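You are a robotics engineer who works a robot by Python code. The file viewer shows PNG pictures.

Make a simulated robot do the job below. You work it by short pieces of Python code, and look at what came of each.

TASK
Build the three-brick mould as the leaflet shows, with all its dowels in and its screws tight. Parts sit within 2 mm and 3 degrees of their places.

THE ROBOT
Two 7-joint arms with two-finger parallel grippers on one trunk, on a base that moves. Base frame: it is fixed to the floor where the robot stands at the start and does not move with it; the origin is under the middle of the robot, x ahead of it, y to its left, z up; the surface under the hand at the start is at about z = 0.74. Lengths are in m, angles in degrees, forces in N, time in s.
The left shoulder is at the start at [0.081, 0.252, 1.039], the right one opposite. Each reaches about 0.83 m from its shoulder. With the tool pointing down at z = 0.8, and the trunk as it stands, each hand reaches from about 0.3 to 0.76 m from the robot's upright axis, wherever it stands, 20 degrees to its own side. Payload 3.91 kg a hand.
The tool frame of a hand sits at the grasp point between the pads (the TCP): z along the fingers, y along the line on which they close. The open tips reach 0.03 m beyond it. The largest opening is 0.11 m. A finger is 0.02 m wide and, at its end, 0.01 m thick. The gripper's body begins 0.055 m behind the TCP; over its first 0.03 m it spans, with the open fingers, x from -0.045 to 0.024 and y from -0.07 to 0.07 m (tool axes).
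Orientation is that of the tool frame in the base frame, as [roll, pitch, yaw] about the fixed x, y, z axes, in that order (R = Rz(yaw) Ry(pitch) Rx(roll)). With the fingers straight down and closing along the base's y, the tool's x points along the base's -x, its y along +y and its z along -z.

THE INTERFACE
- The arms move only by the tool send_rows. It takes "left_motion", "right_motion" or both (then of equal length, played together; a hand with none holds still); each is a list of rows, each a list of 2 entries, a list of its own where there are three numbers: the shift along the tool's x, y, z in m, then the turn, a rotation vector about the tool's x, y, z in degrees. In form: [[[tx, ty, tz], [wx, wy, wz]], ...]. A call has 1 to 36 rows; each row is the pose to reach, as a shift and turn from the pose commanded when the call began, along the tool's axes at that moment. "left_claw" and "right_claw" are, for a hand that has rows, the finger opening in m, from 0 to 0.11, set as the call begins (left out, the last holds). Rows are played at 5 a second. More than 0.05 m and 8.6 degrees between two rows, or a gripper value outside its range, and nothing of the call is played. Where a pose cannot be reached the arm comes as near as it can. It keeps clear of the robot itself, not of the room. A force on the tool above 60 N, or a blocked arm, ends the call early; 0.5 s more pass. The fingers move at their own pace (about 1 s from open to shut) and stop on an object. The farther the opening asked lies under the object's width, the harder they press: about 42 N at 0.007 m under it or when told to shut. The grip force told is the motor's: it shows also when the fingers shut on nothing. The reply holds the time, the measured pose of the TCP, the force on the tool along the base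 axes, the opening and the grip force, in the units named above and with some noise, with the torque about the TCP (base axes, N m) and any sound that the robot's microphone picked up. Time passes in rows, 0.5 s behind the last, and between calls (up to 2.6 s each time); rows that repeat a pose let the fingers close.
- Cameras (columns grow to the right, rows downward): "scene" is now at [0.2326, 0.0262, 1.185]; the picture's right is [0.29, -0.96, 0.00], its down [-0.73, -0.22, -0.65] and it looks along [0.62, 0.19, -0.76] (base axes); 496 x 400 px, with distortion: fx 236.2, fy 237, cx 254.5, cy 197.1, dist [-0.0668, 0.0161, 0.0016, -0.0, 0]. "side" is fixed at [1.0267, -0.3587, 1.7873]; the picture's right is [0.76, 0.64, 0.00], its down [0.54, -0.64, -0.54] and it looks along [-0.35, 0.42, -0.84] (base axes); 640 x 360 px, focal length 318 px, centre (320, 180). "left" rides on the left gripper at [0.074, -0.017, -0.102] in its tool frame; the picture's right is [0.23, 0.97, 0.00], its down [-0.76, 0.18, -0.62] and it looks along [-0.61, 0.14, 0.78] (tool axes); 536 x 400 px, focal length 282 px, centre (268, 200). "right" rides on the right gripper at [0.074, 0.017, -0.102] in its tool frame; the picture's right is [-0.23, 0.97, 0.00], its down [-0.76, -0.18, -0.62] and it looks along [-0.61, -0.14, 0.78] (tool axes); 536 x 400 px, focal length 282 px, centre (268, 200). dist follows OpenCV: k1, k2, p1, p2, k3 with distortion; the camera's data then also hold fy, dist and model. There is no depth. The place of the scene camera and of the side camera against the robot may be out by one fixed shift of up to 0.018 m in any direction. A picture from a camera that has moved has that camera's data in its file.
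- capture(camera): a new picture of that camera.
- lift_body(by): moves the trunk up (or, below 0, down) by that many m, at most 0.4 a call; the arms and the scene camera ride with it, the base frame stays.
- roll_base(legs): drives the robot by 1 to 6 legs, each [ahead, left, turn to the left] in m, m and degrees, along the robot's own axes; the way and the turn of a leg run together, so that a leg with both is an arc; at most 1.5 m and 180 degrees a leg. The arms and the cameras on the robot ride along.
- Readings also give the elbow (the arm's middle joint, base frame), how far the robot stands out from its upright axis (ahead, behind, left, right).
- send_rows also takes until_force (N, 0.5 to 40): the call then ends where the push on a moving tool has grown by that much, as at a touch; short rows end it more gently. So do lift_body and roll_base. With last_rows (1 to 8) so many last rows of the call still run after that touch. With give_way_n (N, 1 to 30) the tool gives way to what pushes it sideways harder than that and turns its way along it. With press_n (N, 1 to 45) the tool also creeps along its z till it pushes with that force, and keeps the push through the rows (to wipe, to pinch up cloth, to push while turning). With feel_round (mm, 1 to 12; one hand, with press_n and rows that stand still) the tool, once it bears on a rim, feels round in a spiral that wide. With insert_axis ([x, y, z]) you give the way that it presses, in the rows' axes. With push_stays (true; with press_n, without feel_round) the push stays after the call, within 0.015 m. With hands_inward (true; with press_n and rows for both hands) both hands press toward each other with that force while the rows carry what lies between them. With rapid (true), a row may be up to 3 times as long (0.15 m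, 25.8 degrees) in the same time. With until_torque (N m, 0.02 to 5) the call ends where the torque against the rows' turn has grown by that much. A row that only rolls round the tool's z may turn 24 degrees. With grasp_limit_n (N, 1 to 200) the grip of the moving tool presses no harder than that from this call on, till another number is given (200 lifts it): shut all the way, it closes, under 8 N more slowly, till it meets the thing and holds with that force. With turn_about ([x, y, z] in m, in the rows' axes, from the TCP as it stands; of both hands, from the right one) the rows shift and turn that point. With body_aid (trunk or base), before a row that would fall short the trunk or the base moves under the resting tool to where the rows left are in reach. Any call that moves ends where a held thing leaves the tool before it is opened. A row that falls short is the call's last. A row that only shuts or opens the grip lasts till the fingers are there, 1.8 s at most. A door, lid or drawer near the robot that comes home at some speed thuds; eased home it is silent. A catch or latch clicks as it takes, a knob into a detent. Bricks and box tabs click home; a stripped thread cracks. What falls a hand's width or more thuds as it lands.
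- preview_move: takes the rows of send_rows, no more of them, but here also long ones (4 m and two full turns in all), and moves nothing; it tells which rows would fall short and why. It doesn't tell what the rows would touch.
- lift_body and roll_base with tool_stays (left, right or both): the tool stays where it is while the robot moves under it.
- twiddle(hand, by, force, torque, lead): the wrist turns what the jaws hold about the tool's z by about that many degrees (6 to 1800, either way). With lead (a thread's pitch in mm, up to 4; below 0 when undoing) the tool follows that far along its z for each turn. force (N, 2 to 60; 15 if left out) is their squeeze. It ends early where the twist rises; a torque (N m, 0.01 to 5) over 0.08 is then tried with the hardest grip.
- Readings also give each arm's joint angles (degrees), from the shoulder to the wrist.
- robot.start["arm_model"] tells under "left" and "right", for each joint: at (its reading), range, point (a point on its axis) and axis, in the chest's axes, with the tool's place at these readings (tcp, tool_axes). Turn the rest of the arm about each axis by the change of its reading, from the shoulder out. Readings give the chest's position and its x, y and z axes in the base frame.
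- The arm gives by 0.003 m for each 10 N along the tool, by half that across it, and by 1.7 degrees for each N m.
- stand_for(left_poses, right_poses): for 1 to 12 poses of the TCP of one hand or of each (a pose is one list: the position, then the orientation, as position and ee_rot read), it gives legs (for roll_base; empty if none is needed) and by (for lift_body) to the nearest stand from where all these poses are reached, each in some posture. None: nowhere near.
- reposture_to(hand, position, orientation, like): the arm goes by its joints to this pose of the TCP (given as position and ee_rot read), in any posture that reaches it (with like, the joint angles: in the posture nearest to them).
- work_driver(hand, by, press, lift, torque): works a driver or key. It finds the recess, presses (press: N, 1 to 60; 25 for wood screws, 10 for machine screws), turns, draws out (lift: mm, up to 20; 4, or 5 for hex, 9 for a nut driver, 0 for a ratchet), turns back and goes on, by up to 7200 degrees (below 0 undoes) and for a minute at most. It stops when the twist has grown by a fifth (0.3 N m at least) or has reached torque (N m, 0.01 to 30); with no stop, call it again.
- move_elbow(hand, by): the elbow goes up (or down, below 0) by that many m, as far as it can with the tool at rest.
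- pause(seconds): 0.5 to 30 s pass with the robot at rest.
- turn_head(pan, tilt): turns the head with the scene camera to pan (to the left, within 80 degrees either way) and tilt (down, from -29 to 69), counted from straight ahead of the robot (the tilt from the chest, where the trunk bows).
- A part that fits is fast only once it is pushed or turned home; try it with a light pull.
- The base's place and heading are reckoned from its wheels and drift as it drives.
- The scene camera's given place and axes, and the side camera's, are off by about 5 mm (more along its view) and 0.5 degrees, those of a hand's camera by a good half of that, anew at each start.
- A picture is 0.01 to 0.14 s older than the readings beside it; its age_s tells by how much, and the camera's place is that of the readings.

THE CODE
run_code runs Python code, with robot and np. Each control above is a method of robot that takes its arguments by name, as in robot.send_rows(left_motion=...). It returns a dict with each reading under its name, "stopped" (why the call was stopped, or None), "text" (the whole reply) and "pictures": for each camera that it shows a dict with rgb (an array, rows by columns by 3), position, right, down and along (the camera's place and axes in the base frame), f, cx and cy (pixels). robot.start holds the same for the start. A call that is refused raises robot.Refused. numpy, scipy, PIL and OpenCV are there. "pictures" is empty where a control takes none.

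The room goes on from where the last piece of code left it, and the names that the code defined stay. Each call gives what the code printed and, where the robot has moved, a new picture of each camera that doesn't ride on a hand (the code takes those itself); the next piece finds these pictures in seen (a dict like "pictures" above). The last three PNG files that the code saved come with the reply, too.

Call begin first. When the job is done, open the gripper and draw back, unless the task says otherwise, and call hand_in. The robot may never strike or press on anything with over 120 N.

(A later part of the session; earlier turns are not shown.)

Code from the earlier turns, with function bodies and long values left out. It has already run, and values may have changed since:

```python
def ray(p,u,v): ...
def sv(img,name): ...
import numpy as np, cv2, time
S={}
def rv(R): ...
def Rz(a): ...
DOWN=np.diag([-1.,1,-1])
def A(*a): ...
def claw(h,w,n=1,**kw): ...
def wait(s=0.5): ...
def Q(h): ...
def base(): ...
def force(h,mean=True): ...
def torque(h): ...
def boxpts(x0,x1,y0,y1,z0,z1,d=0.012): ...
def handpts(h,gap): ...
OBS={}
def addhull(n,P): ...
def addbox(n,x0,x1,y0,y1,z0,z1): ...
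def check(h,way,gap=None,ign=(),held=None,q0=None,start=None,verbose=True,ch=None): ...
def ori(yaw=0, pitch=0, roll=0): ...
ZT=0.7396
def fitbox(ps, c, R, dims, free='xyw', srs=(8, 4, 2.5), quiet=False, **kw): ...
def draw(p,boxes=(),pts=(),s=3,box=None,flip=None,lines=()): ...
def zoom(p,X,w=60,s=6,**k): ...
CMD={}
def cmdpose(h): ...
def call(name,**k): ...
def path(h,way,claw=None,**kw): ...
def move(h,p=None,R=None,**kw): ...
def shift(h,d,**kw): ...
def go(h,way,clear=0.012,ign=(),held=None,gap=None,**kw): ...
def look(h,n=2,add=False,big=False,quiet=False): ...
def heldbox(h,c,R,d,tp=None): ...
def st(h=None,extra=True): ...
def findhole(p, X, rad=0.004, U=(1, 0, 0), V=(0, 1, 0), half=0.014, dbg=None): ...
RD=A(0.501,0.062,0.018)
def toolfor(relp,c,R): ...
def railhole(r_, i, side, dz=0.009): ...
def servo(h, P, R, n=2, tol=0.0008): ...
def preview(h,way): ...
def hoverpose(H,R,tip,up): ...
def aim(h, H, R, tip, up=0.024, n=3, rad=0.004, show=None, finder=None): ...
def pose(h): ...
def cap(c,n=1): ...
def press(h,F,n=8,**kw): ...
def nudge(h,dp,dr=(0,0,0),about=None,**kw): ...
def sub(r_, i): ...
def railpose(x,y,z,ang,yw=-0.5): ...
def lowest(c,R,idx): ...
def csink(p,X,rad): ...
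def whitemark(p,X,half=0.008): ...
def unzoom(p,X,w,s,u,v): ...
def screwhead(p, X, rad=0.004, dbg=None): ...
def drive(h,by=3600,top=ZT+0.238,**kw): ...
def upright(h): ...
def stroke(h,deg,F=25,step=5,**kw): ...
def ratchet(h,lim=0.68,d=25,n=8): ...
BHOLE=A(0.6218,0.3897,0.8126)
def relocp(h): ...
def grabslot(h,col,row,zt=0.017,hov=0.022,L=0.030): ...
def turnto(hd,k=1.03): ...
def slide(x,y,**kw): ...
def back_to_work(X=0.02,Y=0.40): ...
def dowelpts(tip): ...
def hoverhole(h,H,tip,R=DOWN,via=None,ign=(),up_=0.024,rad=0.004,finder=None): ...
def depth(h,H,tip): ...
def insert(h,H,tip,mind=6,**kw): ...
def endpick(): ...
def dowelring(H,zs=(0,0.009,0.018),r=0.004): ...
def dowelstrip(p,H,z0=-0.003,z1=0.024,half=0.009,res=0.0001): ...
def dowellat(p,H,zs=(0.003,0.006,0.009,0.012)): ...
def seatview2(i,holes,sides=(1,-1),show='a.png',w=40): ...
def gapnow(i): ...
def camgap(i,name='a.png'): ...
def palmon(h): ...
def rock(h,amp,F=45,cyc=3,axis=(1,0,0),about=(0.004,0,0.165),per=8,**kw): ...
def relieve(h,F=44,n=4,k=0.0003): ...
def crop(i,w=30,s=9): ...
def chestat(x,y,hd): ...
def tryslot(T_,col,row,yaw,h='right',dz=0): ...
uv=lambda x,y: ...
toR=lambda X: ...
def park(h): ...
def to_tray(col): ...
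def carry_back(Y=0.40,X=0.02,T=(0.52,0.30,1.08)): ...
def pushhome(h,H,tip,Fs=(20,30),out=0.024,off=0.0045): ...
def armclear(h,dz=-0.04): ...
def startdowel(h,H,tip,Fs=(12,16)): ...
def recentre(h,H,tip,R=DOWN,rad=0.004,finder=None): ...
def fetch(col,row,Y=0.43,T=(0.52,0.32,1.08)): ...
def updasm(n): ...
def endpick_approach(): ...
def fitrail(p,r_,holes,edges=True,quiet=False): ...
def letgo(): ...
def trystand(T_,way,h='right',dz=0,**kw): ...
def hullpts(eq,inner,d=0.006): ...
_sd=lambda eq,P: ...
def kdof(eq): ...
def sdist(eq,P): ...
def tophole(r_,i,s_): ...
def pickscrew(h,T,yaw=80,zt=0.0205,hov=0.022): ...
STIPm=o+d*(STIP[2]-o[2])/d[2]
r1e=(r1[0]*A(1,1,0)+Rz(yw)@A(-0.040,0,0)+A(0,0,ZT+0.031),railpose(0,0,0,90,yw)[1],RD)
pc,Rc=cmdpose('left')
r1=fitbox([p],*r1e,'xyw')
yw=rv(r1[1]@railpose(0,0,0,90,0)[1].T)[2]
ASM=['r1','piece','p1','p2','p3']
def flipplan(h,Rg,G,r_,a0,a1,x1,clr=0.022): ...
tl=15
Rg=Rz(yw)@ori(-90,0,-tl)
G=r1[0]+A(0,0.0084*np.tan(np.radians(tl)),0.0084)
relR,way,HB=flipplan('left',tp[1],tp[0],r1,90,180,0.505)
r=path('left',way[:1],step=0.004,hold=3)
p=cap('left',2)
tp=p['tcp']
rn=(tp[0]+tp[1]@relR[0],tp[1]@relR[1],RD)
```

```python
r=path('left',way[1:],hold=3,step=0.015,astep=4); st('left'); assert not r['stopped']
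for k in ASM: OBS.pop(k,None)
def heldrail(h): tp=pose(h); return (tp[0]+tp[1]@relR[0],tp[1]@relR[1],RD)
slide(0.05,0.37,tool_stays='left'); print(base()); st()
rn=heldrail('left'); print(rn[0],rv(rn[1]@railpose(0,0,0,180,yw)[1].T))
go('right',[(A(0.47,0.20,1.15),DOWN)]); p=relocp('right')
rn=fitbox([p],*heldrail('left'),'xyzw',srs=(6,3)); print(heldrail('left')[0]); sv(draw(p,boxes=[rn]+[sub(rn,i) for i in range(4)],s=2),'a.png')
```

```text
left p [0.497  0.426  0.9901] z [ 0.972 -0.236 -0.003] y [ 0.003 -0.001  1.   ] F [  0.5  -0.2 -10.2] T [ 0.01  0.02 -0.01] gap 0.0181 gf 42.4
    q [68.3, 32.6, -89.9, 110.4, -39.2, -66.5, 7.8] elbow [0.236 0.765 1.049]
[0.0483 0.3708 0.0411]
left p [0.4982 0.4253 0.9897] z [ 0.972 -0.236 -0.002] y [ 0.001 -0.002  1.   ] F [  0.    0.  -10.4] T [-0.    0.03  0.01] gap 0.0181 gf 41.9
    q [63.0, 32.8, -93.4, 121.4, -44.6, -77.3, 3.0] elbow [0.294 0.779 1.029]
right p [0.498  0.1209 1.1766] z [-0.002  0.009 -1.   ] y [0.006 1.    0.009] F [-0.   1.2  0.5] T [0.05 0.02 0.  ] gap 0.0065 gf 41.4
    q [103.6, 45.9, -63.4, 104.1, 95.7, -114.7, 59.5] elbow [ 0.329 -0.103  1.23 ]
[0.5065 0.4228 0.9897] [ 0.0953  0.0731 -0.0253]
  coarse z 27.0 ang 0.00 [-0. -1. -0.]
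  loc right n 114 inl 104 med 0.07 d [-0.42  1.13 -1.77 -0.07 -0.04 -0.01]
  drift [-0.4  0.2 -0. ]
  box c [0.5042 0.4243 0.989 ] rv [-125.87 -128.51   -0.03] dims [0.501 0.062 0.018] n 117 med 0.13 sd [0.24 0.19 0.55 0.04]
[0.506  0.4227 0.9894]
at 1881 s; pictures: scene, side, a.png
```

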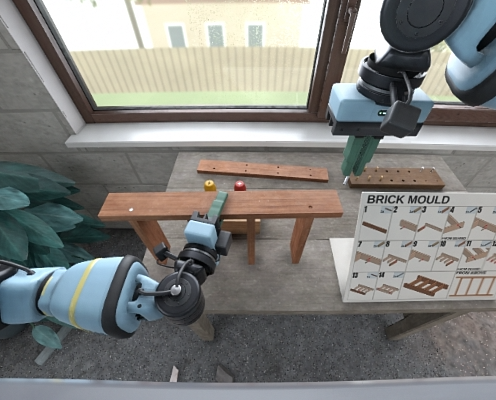

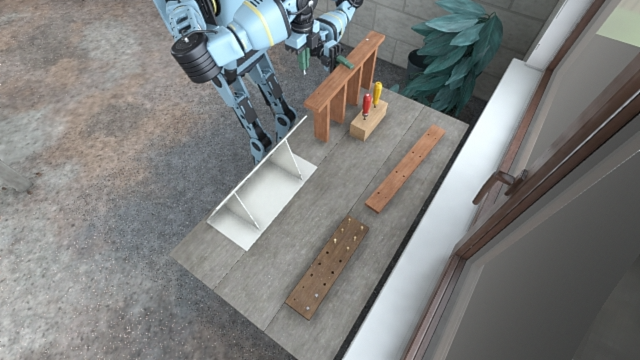

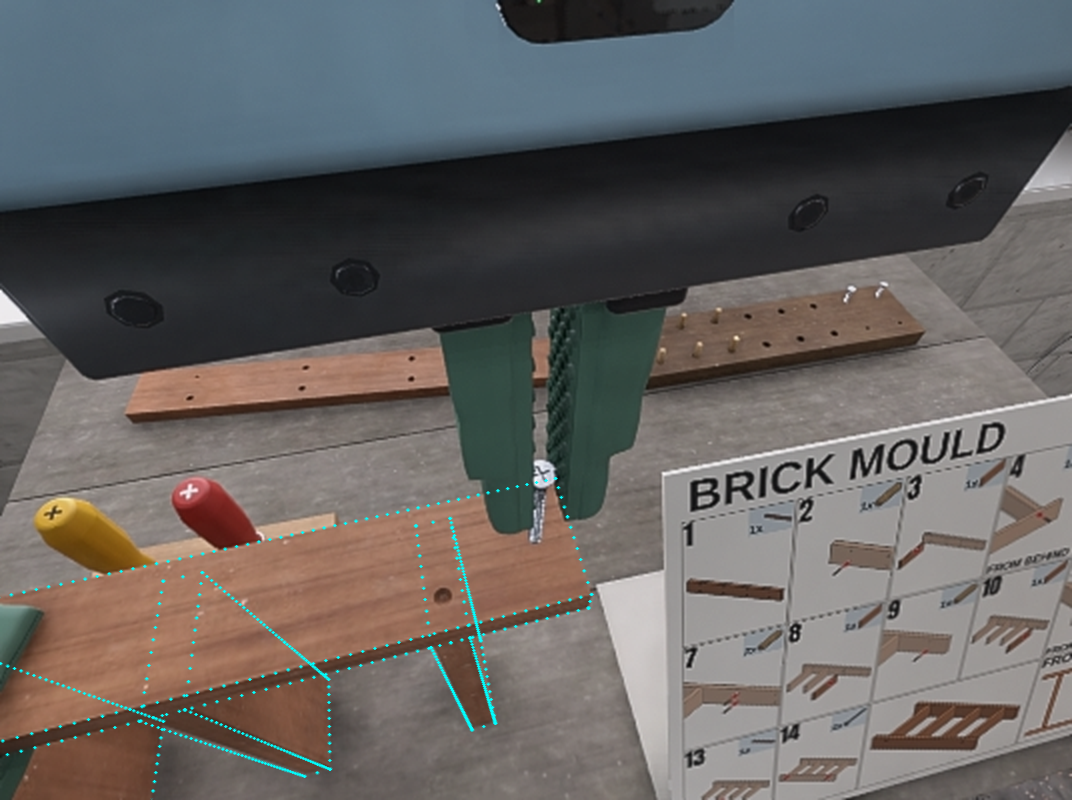

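```python
r=shift('left',[0,0,-0.028],step=0.002,until_force=6); wait(0.5); st('left',False)
for k in range(3):
    if force('left')[2]<-2.5: nudge('left',A(0,0,-0.0008),hold=2); wait(0.5); st('left',False)
p=look('right',3); r1=fitbox([p],A(0.5045,0.4243,ZT+0.229),rn[1],RD,'xyw',srs=(6,3)); updasm(4)
H=railhole(r1,3,-1,-0.009); print(H, csink(p,H,0))
def addhand(h,name='other'):
    tp,tR=pose(h); hp=handpts(h,S[h+'_finger_gap'])
    for k,P in hp.items(): addhull(name+k,P@tR.T+tp)
def delhand(name='other'):
    for k in('fing','body','cam'): OBS.pop(name+k,None)
addhand('left')
H=hoverhole('right',H,STIPm,finder=csink,up_=0.022); st('right')
```

```text
stopped: stopped in row 14 (left hand): the force on the tool changed by as much as was asked
left p [0.4975 0.4259 0.9686] z [ 0.972 -0.236  0.   ] y [0.001 0.003 1.   ] F [ 0.1  0.4 -7.8] T [-0.12  0.04 -0.02] gap 0.0181 gf 41.6
left p [0.497  0.4259 0.9687] z [ 0.972 -0.236  0.002] y [-0.001  0.002  1.   ] F [ 0.9  0.  -5.3] T [-0.12  0.02  0.01] gap 0.0181 gf 41.8
left p [0.4974 0.4258 0.9686] z [ 0.972 -0.236  0.   ] y [0.    0.002 1.   ] F [ 1.1  0.1 -0.1] T [-0.12  0.04  0.02] gap 0.0181 gf 41.7
  loc right n 102 inl 95 med 0.07 d [-0.53  1.   -1.16 -0.03 -0.06  0.04]
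  box c [0.5038 0.4246 0.9686] rv [-125.7  -128.67   -0.03] dims [0.501 0.062 0.018] n 118 med 0.17 sd [0.12 0.16 0.05]
[0.4921 0.2396 0.9773] (array([0.4938, 0.2397, 0.9773]), np.float64(0.002968814352767821), 0.32783856987953186)
  hole [0.4962 0.2388 0.9773] d 5.0 q 0.36 hole-tip [  3.5  -0.7 -21. ] tilt [ 0.17  0.05 -0.21]
  hole [0.4962 0.2396 0.9773] d 3.7 q 0.37 hole-tip [  4.2  -0.4 -20.4] tilt [ 0.11  0.03 -0.21]
  e [ 3.84 -0.55]
  hole [0.4959 0.2375 0.9773] d 3.8 q 0.34 hole-tip [  0.4  -0.2 -20.2] tilt [ 0.14 -0.04 -0.19]
  hole [0.4957 0.2388 0.9773] d 3.8 q 0.34 hole-tip [  0.2  -0.  -17.8] tilt [ 0.11  0.06 -0.12]
  hole [0.497  0.2393 0.9773] d 3.9 q 0.33 hole-tip [  0.3  -0.5 -20.5] tilt [ 0.09  0.04 -0.1 ]
  e [ 0.29 -0.25]
right p [0.4974 0.2377 1.0572] z [ 0.    -0.003 -1.   ] y [-0.001  1.    -0.003] F [-0.3  0.2 -0.4] T [ 0.   -0.01  0.01] gap 0.0065 gf 42.0
    q [105.3, 34.0, -86.8, 105.3, 91.0, -93.3, 71.2] elbow [ 0.371 -0.042  1.231]
at 1892 s; pictures: scene, side, a.png
```

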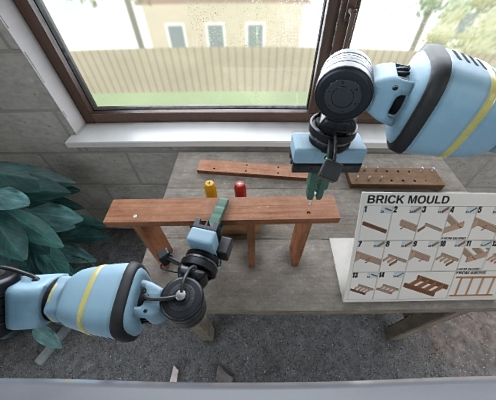

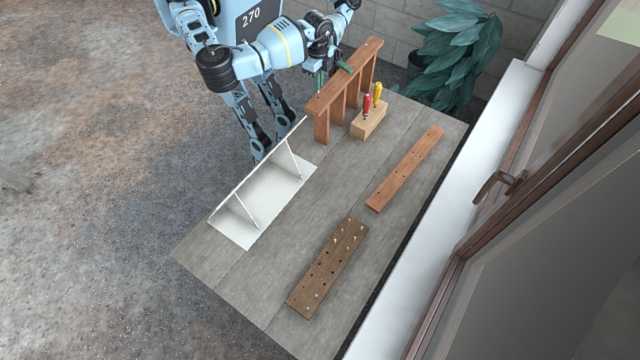

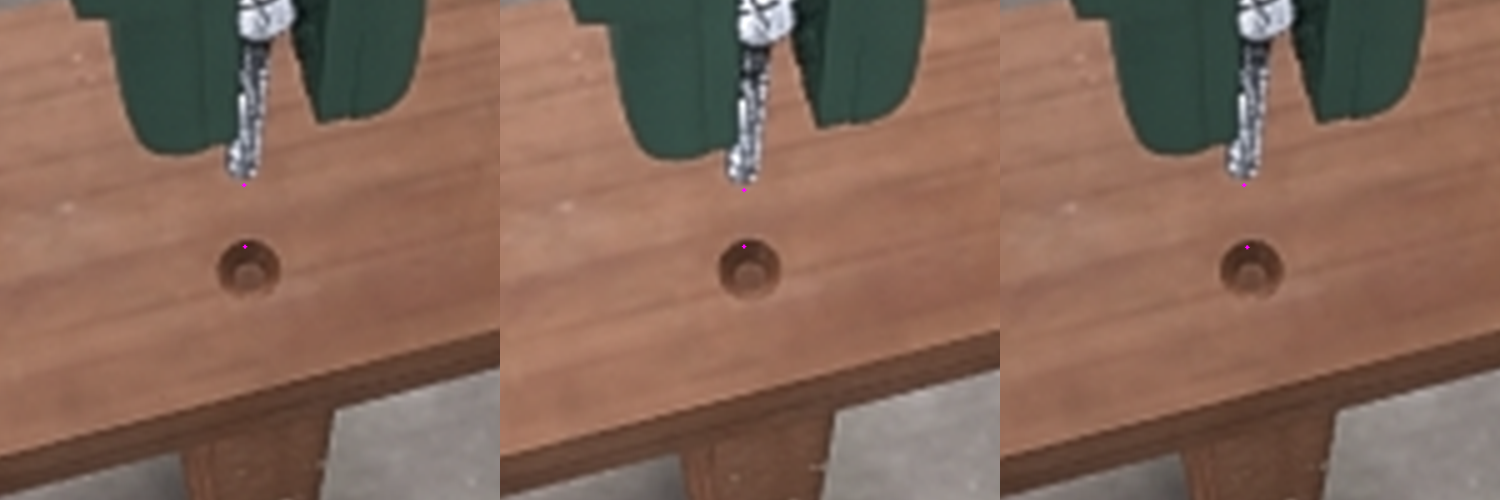

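```python
STIPm=A(0.0003,0.0018,0.0602)
def rim(p,X,rad): return findhole(p,X,0.0042,half=0.013)
p=cap('right',3); dbg=[]; print(findhole(p,A(0.493,0.239,0.9773),0.0042,half=0.013,dbg=dbg)); sv(dbg[0],'b.png')
H=recentre('right',A(0.493,0.239,0.9773),STIPm,finder=rim)
```

```text
(array([0.4939, 0.2393, 0.9773]), np.float64(0.0040205014889676), 0.3782154321670532)
  hole [0.4939 0.2393 0.9773] d 8.1 q 0.38 hole-tip [ -3.7  -0.6 -20.3] tilt [ 0.08  0.   -0.09]
  hole [0.4939 0.2395 0.9773] d 8.0 q 0.37 hole-tip [ -3.2  -0.4 -17.3] tilt [ 0.14  0.13 -0.13]
  hole [0.4935 0.2391 0.9773] d 8.1 q 0.39 hole-tip [ -3.2  -0.3 -19.7] tilt [ 0.03 -0.06 -0.09]
  e [-3.38 -0.43]
  hole [0.4918 0.2402 0.9773] d 8.1 q 0.40 hole-tip [ -0.6   0.7 -19.3] tilt [ 0.03  0.11 -0.09]
  hole [0.4932 0.2389 0.9773] d 8.0 q 0.40 hole-tip [ -0.3   0.7 -18.7] tilt [ 0.08  0.07 -0.13]
  hole [0.4927 0.2383 0.9773] d 8.1 q 0.40 hole-tip [ -0.7   0.1 -20.1] tilt [ 0.15  0.01 -0.22]
  e [-0.53  0.49]
at 1895 s; pictures: scene, side, b.png, a.png
```

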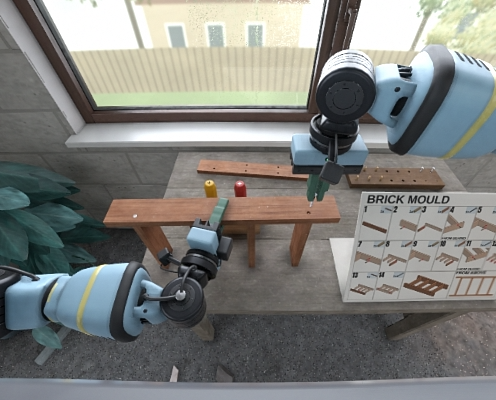

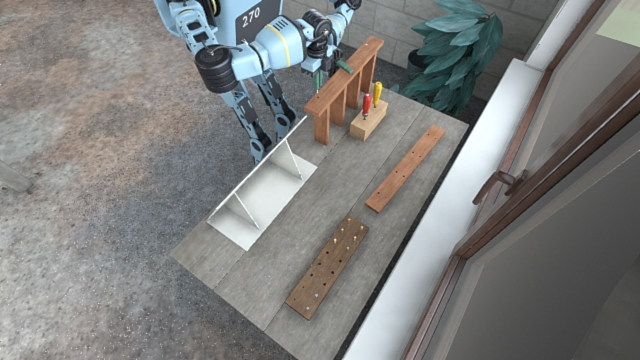

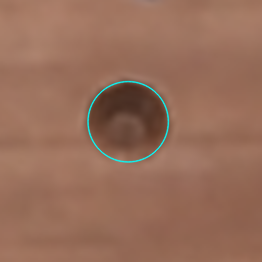

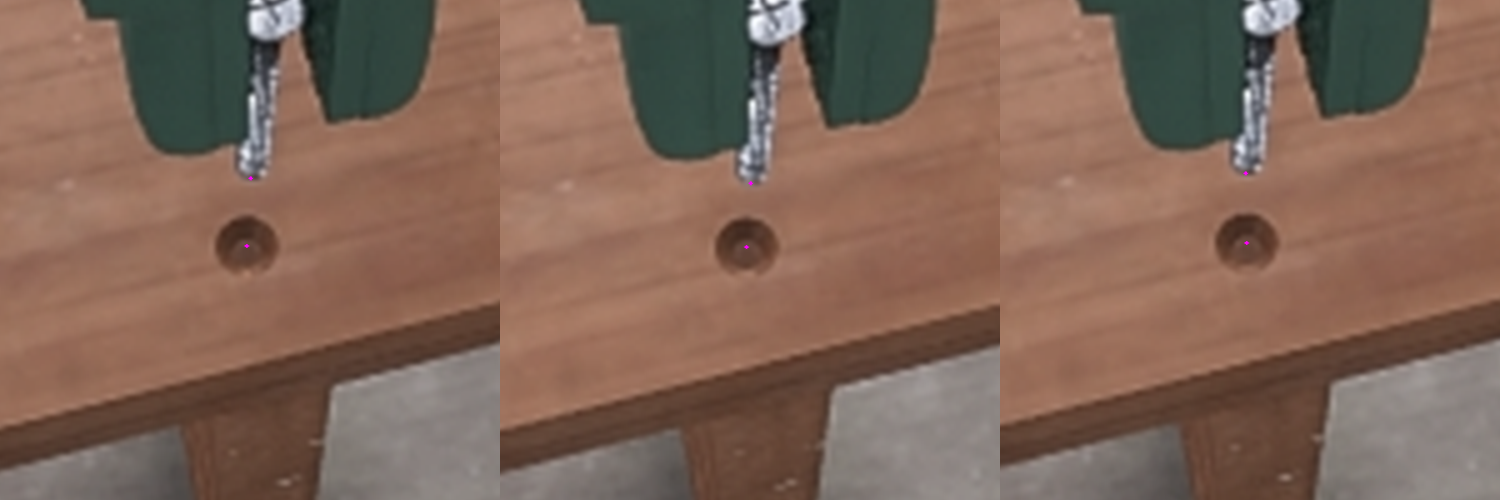

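```python
def startscrew(h,H,tip,turn=90):
    pc,Rc=cmdpose(h); z0=H[2]+tip[2]; lat=Rc@A(tip[0],tip[1],0)
    move(h,A(pc[0],pc[1],z0+0.004),Rc,step=0.006)
    r=path(h,[(A(pc[0],pc[1],z0-0.005),Rc),(A(pc[0],pc[1],z0-0.016)+lat*0.8,Rc),(A(pc[0],pc[1],z0-0.025)+lat,Rc)],step=0.0015,until_force=4)
    d=depth(h,H,tip); print('  touch depth',d,'F',force(h).round(1))
    if d>16:
        press(h,6,5); print('  depth',depth(h,H,tip),force(h).round(1))
        rows=[[[0,0,0],[0,0,turn*k/15]] for k in range(1,16)]+[[[0,0,0],[0,0,turn]]]*2
        r=call('send_rows',**{h+'_motion':rows},press_n=8); CMD[h]=None; print('  turned; depth',depth(h,H,tip),force(h).round(1),torque(h).round(2),r['stopped'])
    p=cap(h,2); sv(zoom(p,H,45,8,pts=[H]),'a.png'); return d
startscrew('right',H,STIPm); st()
```

```text
stopped: stopped in row 21 (right hand): the force on the tool changed by as much as was asked
  touch depth 20.9 F [ 0.4 -0.4  0.3]
  depth 21.1 [-0.9 -0.9  5.8]
  turned; depth 20.7 [0.6 0.5 8.5] [-0.01 -0.04  0.08] None
left p [0.4974 0.426  0.9686] z [ 0.972 -0.236  0.   ] y [0.    0.002 1.   ] F [ 0.2 -0.7 -5.9] T [-0.09  0.08  0.02] gap 0.0181 gf 42.0
    q [60.8, 32.4, -93.9, 118.2, -47.6, -75.8, 5.5] elbow [0.29  0.776 1.019]
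right p [0.491  0.2401 1.0168] z [ 0.009  0.005 -1.   ] y [1.    0.009 0.009] F [0.6 0.5 8.5] T [-0.01 -0.04  0.08] gap 0.0065 gf 41.9
    q [96.8, 34.3, -83.3, 106.7, 83.7, -93.4, 161.3] elbow [ 0.369 -0.044  1.191]
at 1906 s; pictures: scene, side, a.png
```

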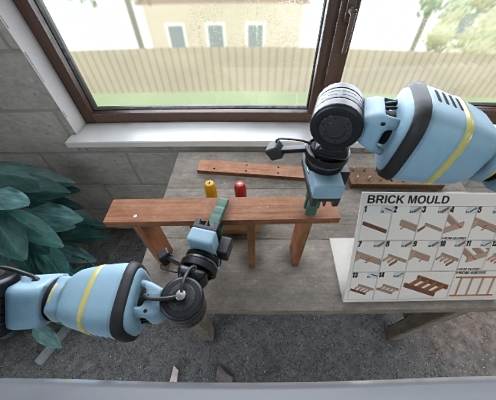

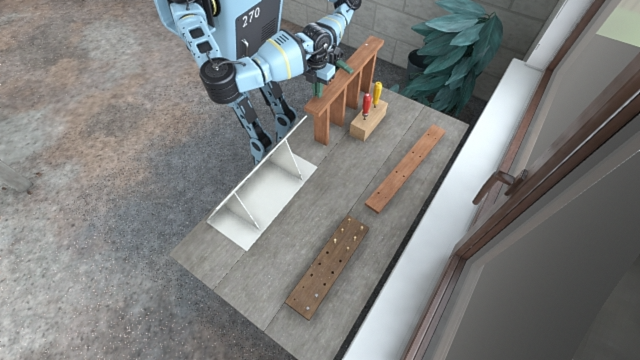

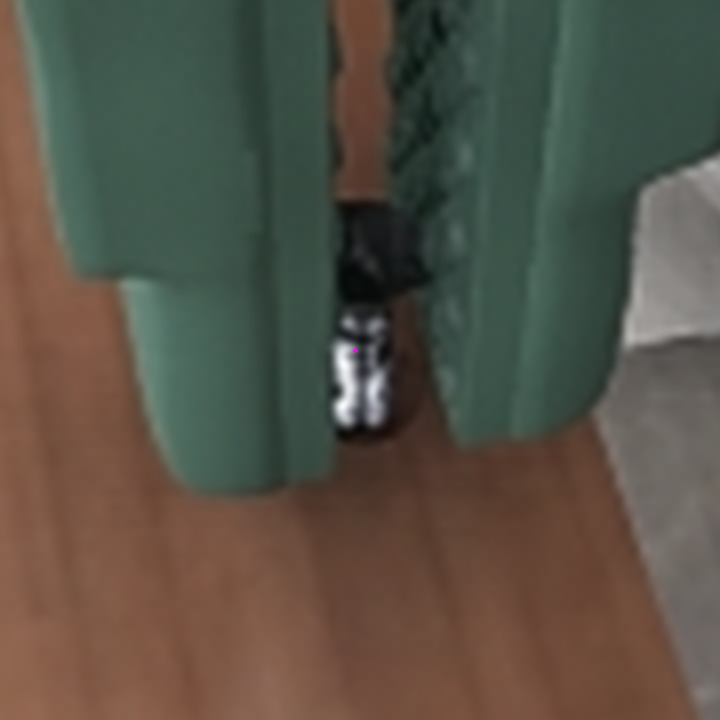

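```python
press('right',2,3); claw('right',0.024,2); CMD['right']=None
pc,Rc=cmdpose('right'); move('right',pc+A(0,0,0.06),Rc,step=0.012)
SH=A(H[0],H[1],H[2]+0.019); addbox('screw',SH[0]-.004,SH[0]+.004,SH[1]-.004,SH[1]+.004,H[2],SH[2])
Rd=ori(89.5); DTOPP=A(0.6218,0.3905,0.9357)
go('right',[(A(0.52,0.25,1.10),ori(-20)),(A(0.58,0.30,1.10),ori(40)),(A(0.622,0.37,1.07),Rd),(A(0.622,0.39,1.0),Rd)],claw=0.05); st('right')
p=look('right',3); m=whitemark(p,DTOPP); print(m)
sv(zoom(p,DTOPP-A(0,0,0.03),70,5,pts=[DTOPP,m,BHOLE]),'a.png')
print(check('right',[(A(0.622,0.391,0.8835),Rd)],ign=('drivers',)))
```

```text
right p [0.6242 0.3887 0.9988] z [-0.002 -0.003 -1.   ] y [-1.     0.012  0.002] F [ 0.6 -0.4  0.9] T [-0.02 -0.02  0.03] gap 0.0504 gf 0.1
    q [99.4, -3.8, -85.8, 47.4, 82.6, -89.7, -38.3] elbow [0.405 0.169 1.197]
  loc right n 165 inl 163 med 0.08 d [-2.23  0.04  0.32 -0.04 -0.06 -0.  ]
[0.6175 0.3919 0.9357]
  check right ikfail 0 q [ 89.  -8. -90.  37.  79. -79. -44.] [('r1/body', 0.014), ('p2/body', 0.014), ('otherfing/body', 0.019), ('block/fing', 0.037)]
(np.float64(0.013615000197974236), 0, array([ 89.3822,  -8.1521, -89.774 ,  36.5172,  78.5766, -78.9732, -43.7286]))
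at 1917 s; pictures: scene, side, a.png
```

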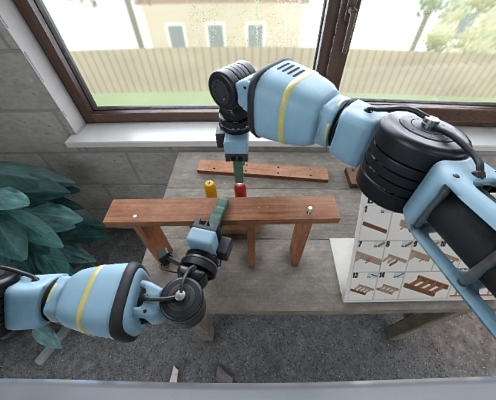

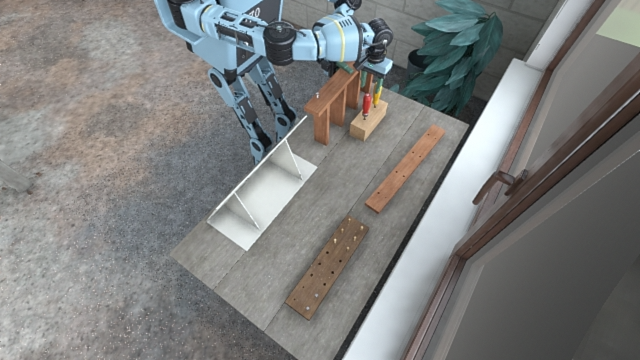

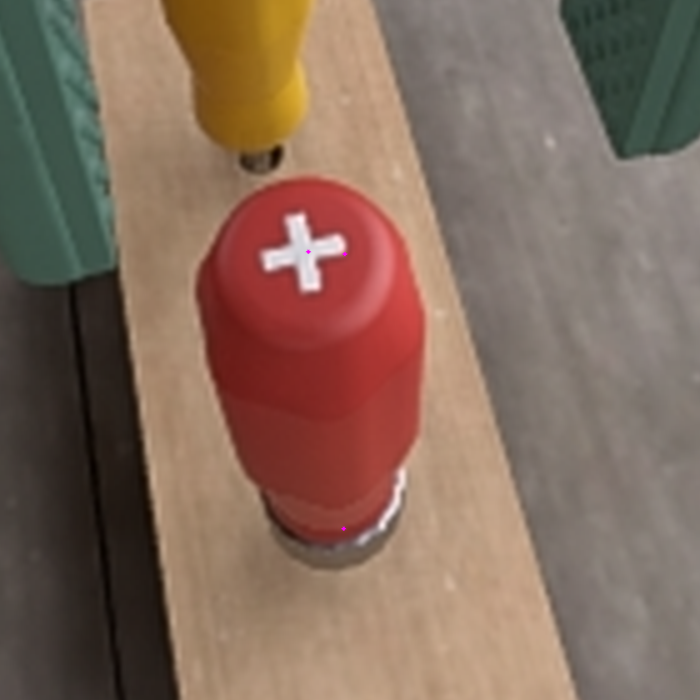

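```python
Rd=ori(89.5,0,-0.8); Pg=A(0.6213,0.3913,0.8835)
servo('right',Pg-Rd[:,2]*0.10,Rd,n=2)
pc,Rc=cmdpose('right'); r=move('right',pc+Rd[:,2]*0.10,Rc,step=0.006,until_force=4); st('right',False)
p=look('right',2); print(p.get('tcpt'))
claw('right',0,2); wait(0.5); st('right',False); DRG2=(cmdpose('right'),pose('right'))
pc,Rc=cmdpose('right'); r=move('right',pc-Rd[:,2]*0.10,Rc,step=0.006,hold=2); st('right',False)
p=cap('right',3); tp,tR=p['tcp']; DT0=A(0,0,0.1371)
sv(zoom(p,tp+tR@DT0,30,12,pts=[tp+tR@DT0,tp+tR@A(0,0,0.12),tp+tR@A(0,0,0.10)]),'a.png'); pdr=p
```

```text
servo err [ -0.7   3.5 -16.1] [-0.55  0.05  0.17] 163
  servo err [ 0.4  1.  -2.3] [-0.12  0.   -0.32] 154
  servo err [-0.6  0.8 -0.7] [-0.11 -0.02  0.2 ] 150
right p [0.6215 0.3903 0.8838] z [-0.002 -0.012 -1.   ] y [-1.     0.013  0.002] F [-0.3 -0.1 -0.2] T [-0.03  0.03 -0.01] gap 0.0504 gf 0.1
  loc right n 123 inl 119 med 0.05 d [-3.32 -0.4  -0.16  0.01 -0.09  0.02]
(array([0.6215, 0.3904, 0.8838]), array([[-0.0129, -0.9999, -0.0006],
       [-0.9998,  0.0129, -0.0127],
       [ 0.0128,  0.0005, -0.9999]]))
right p [0.622  0.3903 0.8839] z [-0.002 -0.012 -1.   ] y [-1.     0.013  0.002] F [0.4 0.1 0.2] T [-0.01 -0.   -0.01] gap 0.0271 gf 41.8
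right p [0.6232 0.3926 0.9838] z [-0.002 -0.012 -1.   ] y [-1.     0.013  0.002] F [-0.3  0.1 -0.9] T [-0.02 -0.01 -0.02] gap 0.0271 gf 41.4
at 1928 s; pictures: scene, side, a.png
```

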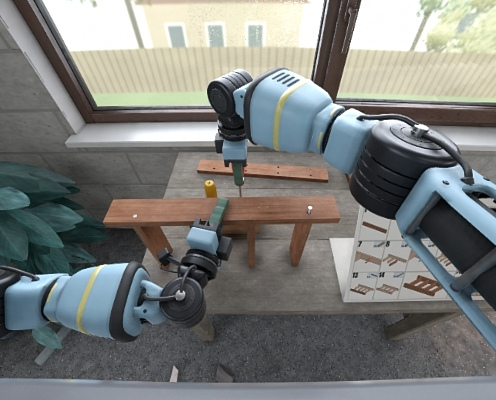

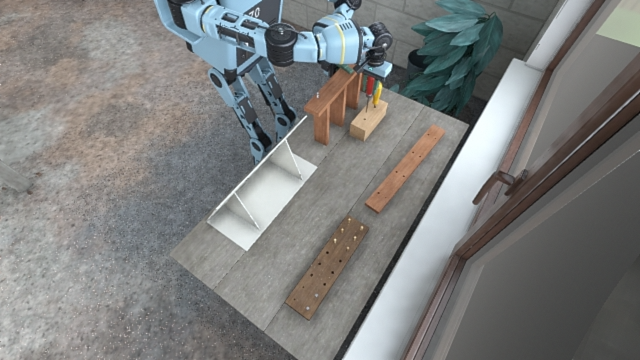

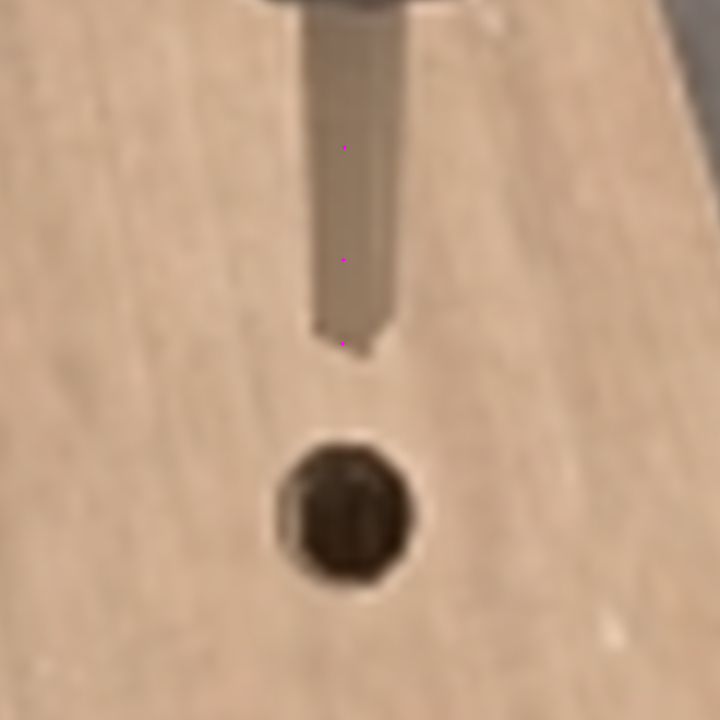

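```python
tp,tR=pdr['tcp']; o,d=ray(pdr,*unzoom(pdr,tp+tR@DT0,30,12,354,349)); o=tR.T@(o-tp); d=tR.T@d; DTIP=o+d*(0.1371-o[2])/d[2]; print(DTIP)
HD=np.vstack([boxpts(-.015,.015,-.014,.014,-.05,.06),boxpts(-.003,0.003,-.003,.003,.06,.137,0.01)])
Rs=ori(70); Ph=hoverpose(SH,Rs,DTIP,0.035)
pc,Rc=cmdpose('right')
go('right',[(A(pc[0],pc[1],1.165),Rc)],held=HD,ign=('drivers',),clear=0.008)
go('right',[(A(0.55,0.29,1.175),Rs),(Ph+A(0,0,0.008),Rs),(Ph,Rs)],held=HD,clear=0.008); st('right')
e,SH=aim('right',SH,Rs,DTIP,n=2,finder=screwhead,show='a.png')
```

```text
[ 0.0005 -0.0007  0.1371]
right p [0.4926 0.2385 1.1676] z [-0.  0. -1.] y [-0.942  0.337  0.   ] F [-0.2 -0.2 -0.3] T [ 0.04 -0.01 -0.01] gap 0.0271 gf 42.1
    q [116.0, 32.6, -81.8, 101.7, 102.2, -101.8, 0.8] elbow [ 0.367 -0.035  1.29 ]
  hole [0.4933 0.2392 0.9963] d 8.6 q 0.88 hole-tip [ -0.4   1.6 -35.3] tilt [-0.16  0.02 -0.19]
  hole [0.4936 0.2389 0.9963] d 8.6 q 0.88 hole-tip [ -0.7   1.4 -32.1] tilt [-0.12 -0.03 -0.2 ]
at 1933 s; pictures: scene, side, a.png
```

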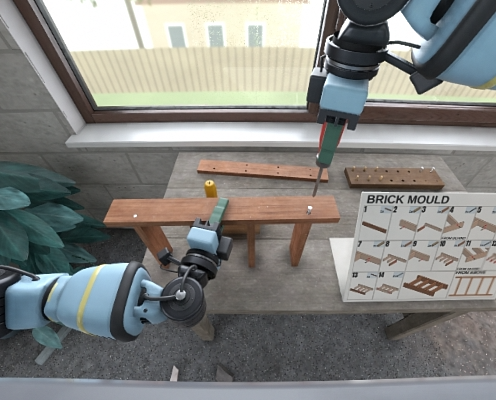

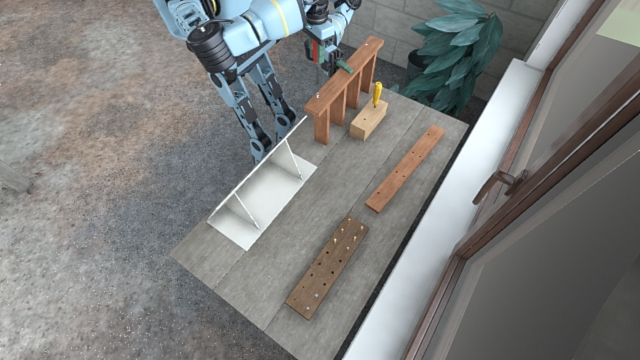

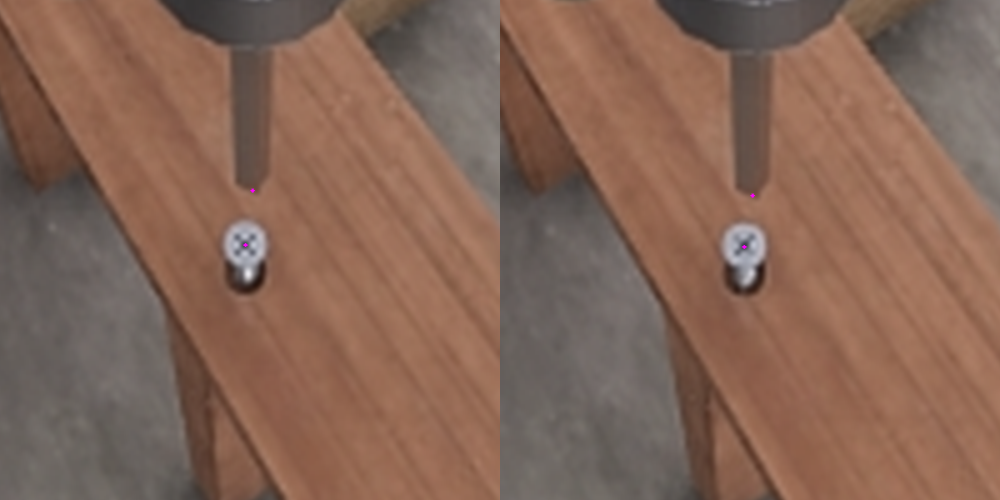

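```python
nudge('right',A(e[0],e[1],0),hold=1); e,SH=aim('right',SH,Rs,DTIP,n=2,finder=screwhead,show='b.png')
pc,Rc=cmdpose('right'); move('right',A(pc[0]+e[0]*0.8,pc[1]+e[1]*0.8,SH[2]+DTIP[2]+0.006),Rc,step=0.006,hold=2); st('right',False)
r=drive('right',by=3000,torque=0.58)
```

```text
hole [0.4935 0.2389 0.9963] d 8.7 q 0.88 hole-tip [ -0.2  -0.7 -32.3] tilt [-0.08  0.02 -0.23]
  hole [0.4942 0.2385 0.9963] d 8.6 q 0.89 hole-tip [ -0.1  -0.3 -30. ] tilt [-0.06  0.01 -0.22]
right p [0.4926 0.2409 1.1389] z [ 0.001  0.002 -1.   ] y [-0.942  0.337  0.   ] F [ 0.1  0.  -1.1] T [0. 0. 0.] gap 0.0271 gf 42.0
  >> turned: 901.0
stopped: None wall 126 sim 54
left p [0.4976 0.426  0.9687] z [ 0.972 -0.236  0.   ] y [-0.  0.  1.] F [ -0.3  -1.5 -10.2] T [-0.13  0.12 -0.01] gap 0.0181 gf 42.0
    q [61.0, 32.4, -93.8, 118.5, -47.5, -75.9, 5.3] elbow [0.292 0.775 1.015]
right p [0.4913 0.2396 1.1281] z [ 0.012  0.002 -1.   ] y [0.808 0.59  0.01 ] F [0.9 1.3 5.9] T [ 0.06 -0.04  0.01] gap 0.0271 gf 41.8
    q [94.0, 28.3, -59.6, 105.0, 85.7, -116.2, 126.7] elbow [ 0.381 -0.015  1.183]
tip above rail 13.4
at 1990 s; pictures: scene, side, b.png, a.png
```

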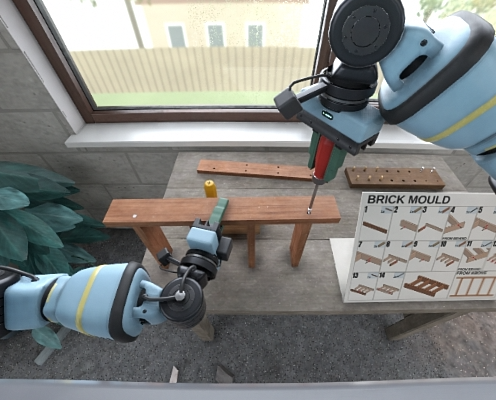

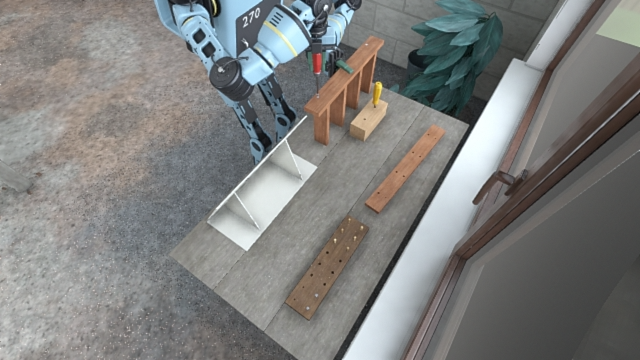

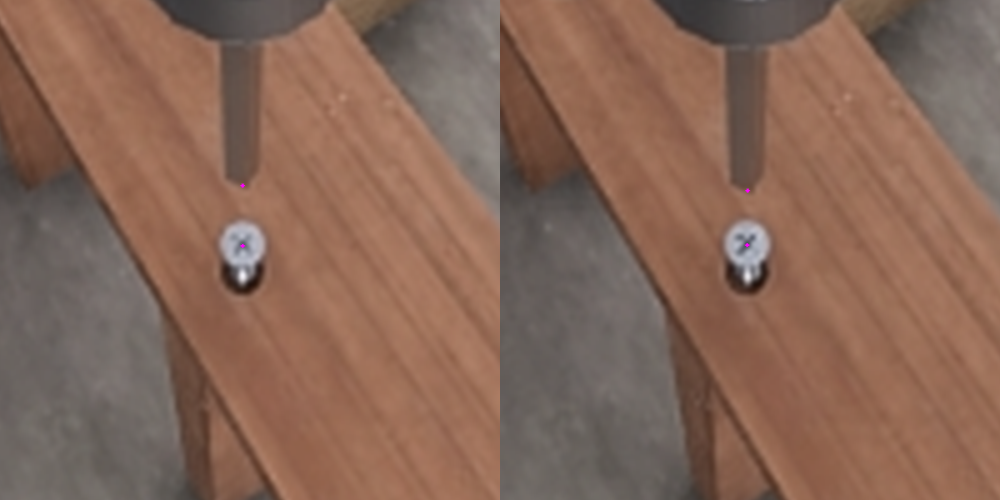

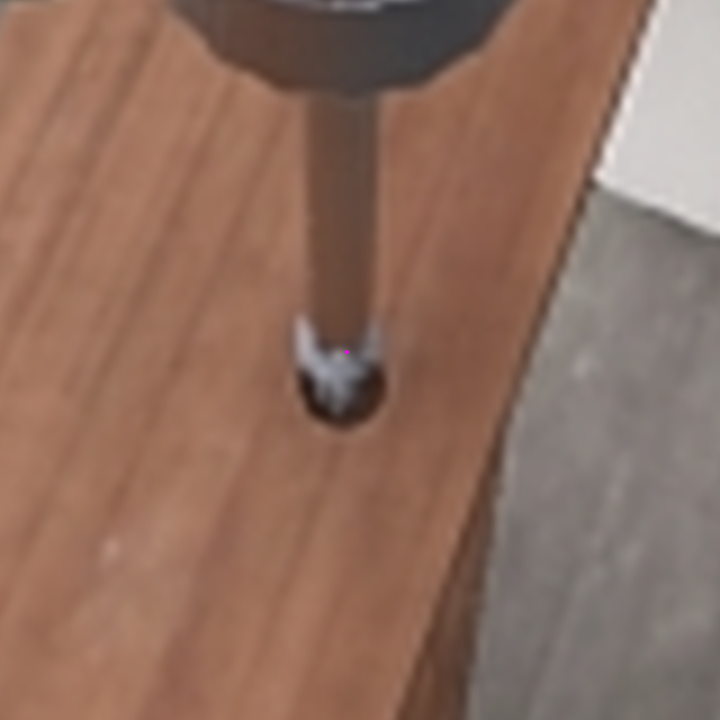

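```python
nudge('left',A(0,0,-0.0012),hold=2); st('left',False)
upright('right'); r=drive('right',by=1100,torque=0.58)
```

```text
left p [0.4975 0.426  0.9686] z [ 0.972 -0.236  0.   ] y [-0.  0.  1.] F [-0.4 -0.3 -6.4] T [-0.04  0.14 -0.01] gap 0.0181 gf 42.0
  >> turned: 1098.0
stopped: None wall 151 sim 53
left p [0.4972 0.4256 0.9686] z [ 0.972 -0.236  0.   ] y [-0.  0.  1.] F [-0.9 -2.1 -3. ] T [-0.07  0.07  0.07] gap 0.0181 gf 41.9
    q [61.1, 32.4, -93.8, 118.6, -47.5, -75.9, 5.1] elbow [0.288 0.777 1.02 ]
right p [0.4923 0.2399 1.1224] z [ 0.006  0.    -1.   ] y [-0.512 -0.859 -0.003] F [1.2 0.  3.8] T [ 0.06 -0.1  -0.01] gap 0.0271 gf 41.8
    q [93.9, 28.3, -60.1, 104.9, 85.5, -115.9, -76.4] elbow [ 0.38  -0.017  1.178]
tip above rail 7.7
at 2043 s; pictures: scene, side, a.png
```

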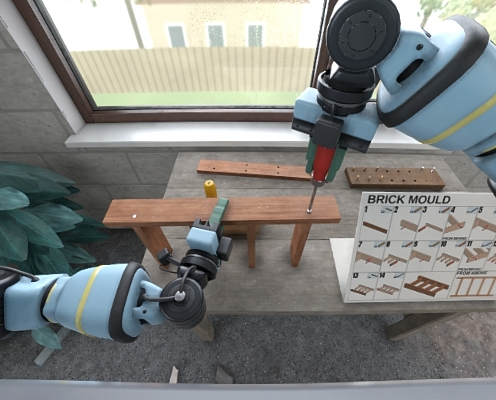

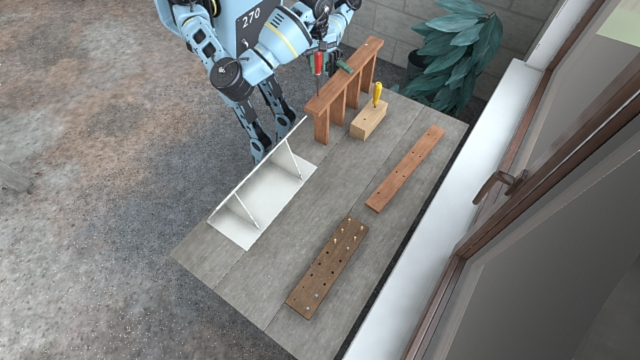

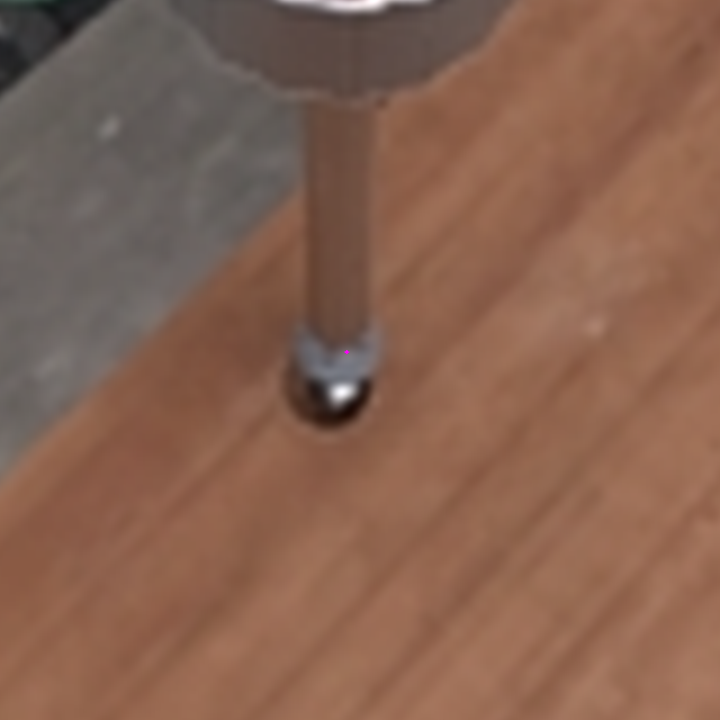

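```python
upright('right'); r=drive('right',by=1100,torque=0.58)
```

```text
>> turned: 958.0
  >> stopped: the twist has grown
stopped: the twist has grown wall 100 sim 42
left p [0.4974 0.4258 0.9686] z [ 0.971 -0.238  0.   ] y [0.    0.002 1.   ] F [ 0.1 -1.1 -4.2] T [-0.08  0.12 -0.01] gap 0.0181 gf 41.8
    q [61.2, 32.5, -93.7, 118.7, -47.4, -75.9, 5.1] elbow [0.288 0.778 1.019]
right p [0.4935 0.2403 1.1178] z [ 0.009 -0.002 -1.   ] y [ 0.213  0.977 -0.   ] F [-0.6 -0.6 -1.5] T [ 0.07  0.1  -0.01] gap 0.0271 gf 42.4
    q [92.8, 27.9, -59.4, 105.2, 84.3, -116.5, 85.0] elbow [ 0.381 -0.011  1.173]
tip above rail 3.1
at 2085 s; pictures: scene, side, a.png
```

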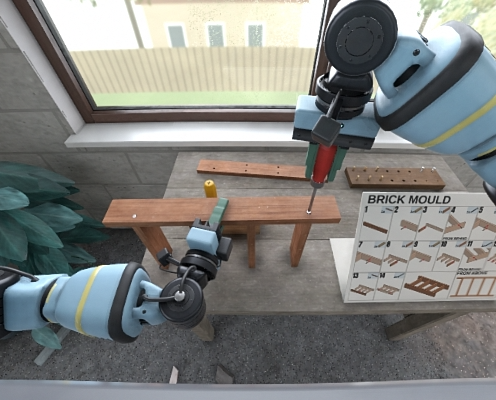

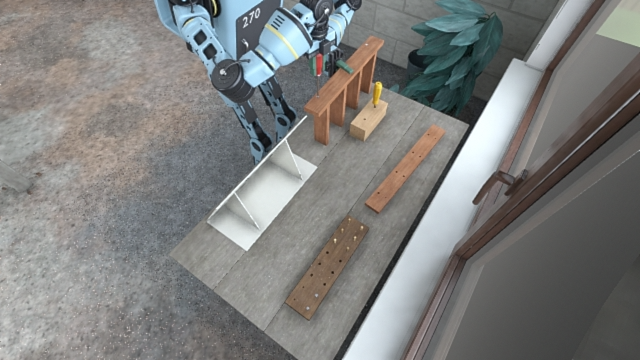

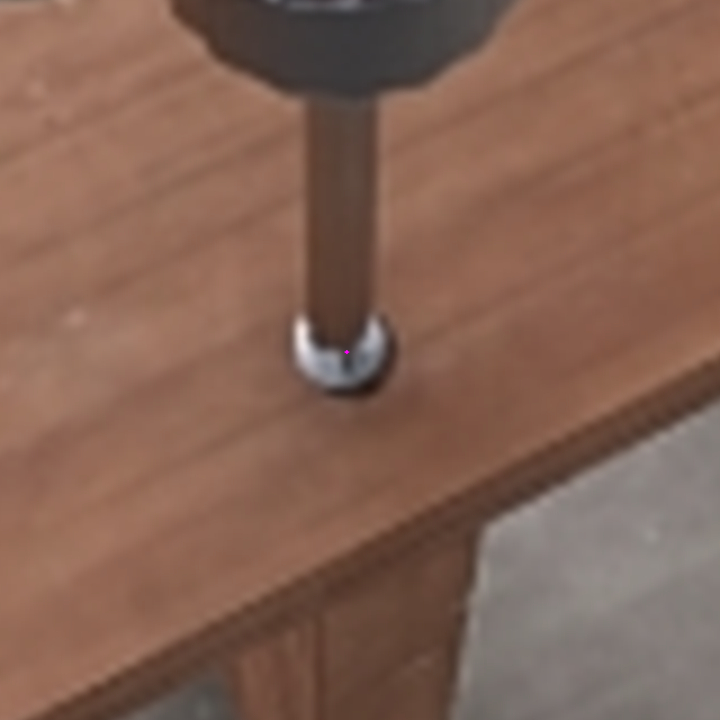

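```python
def ratchet(h,lim=0.72,d=25,n=8,quiet=False):
    sg=1 if h=='right' else -1; q0=-75 if h=='right' else 126
    back=sg*(Q(h)[6]-q0)
    while back>10:
        b=min(110,back); stroke(h,-b,F=20,step=10); back-=b
    for k in range(n):
        r=stroke(h,d)
        if abs(torque(h)[2])>lim: return True
        if sg*(Q(h)[6]-q0)>225: break
    return False
h='right'; press(h,20,6); st(h,False)
done=ratchet(h)
p=cap(h,2); sv(zoom(p,p['tcp'][0]+p['tcp'][1]@DTIP,40,9),'a.png')
```

```text
right p [0.4933 0.2403 1.1177] z [ 0.01  -0.002 -1.   ] y [ 0.214  0.977 -0.   ] F [-2.  -0.4 16.9] T [-0.09  0.25  0.01] gap 0.0271 gf 41.9
stroke -110 None Tz -0.01 other [0.   0.08 0.02] F [-1.4  0.5 20.7] q7 -25.1 tip 1.4
stroke -49.80000000000001 None Tz -0.02 other [-0.02  0.13  0.02] F [-0.6  0.4 19.4] q7 -74.5 tip 3.0
stroke 25 None Tz 0.29 other [-0.1   0.06 -0.01] F [-0.5 -0.4 25. ] q7 -50.5 tip 3.0
stroke 25 None Tz 0.34 other [-0.07  0.08  0.  ] F [-0.  -0.6 23.7] q7 -25.6 tip 2.8
stroke 25 None Tz 0.4 other [-0.05  0.15  0.02] F [-0.7 -1.8 21.6] q7 -0.7 tip 2.2
stroke 25 None Tz 0.41 other [-0.1   0.16 -0.05] F [-1.  -1.3 22.7] q7 24.2 tip 2.1
stroke 25 None Tz 0.4 other [-0.04  0.13  0.02] F [-0.8 -0.9 23.3] q7 49.1 tip 1.7
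stroke 25 None Tz 0.41 other [-0.05  0.12 -0.02] F [-2.2  1.5 25.5] q7 73.8 tip 1.5
stroke 25 None Tz 0.43 other [0.02 0.17 0.05] F [-1.7 -1.6 24.7] q7 99.1 tip 0.8
stroke 25 None Tz 0.4 other [-0.05  0.12 -0.02] F [-2.1 -1.1 22.9] q7 123.6 tip 1.3
at 2102 s; pictures: scene, side, a.png
```

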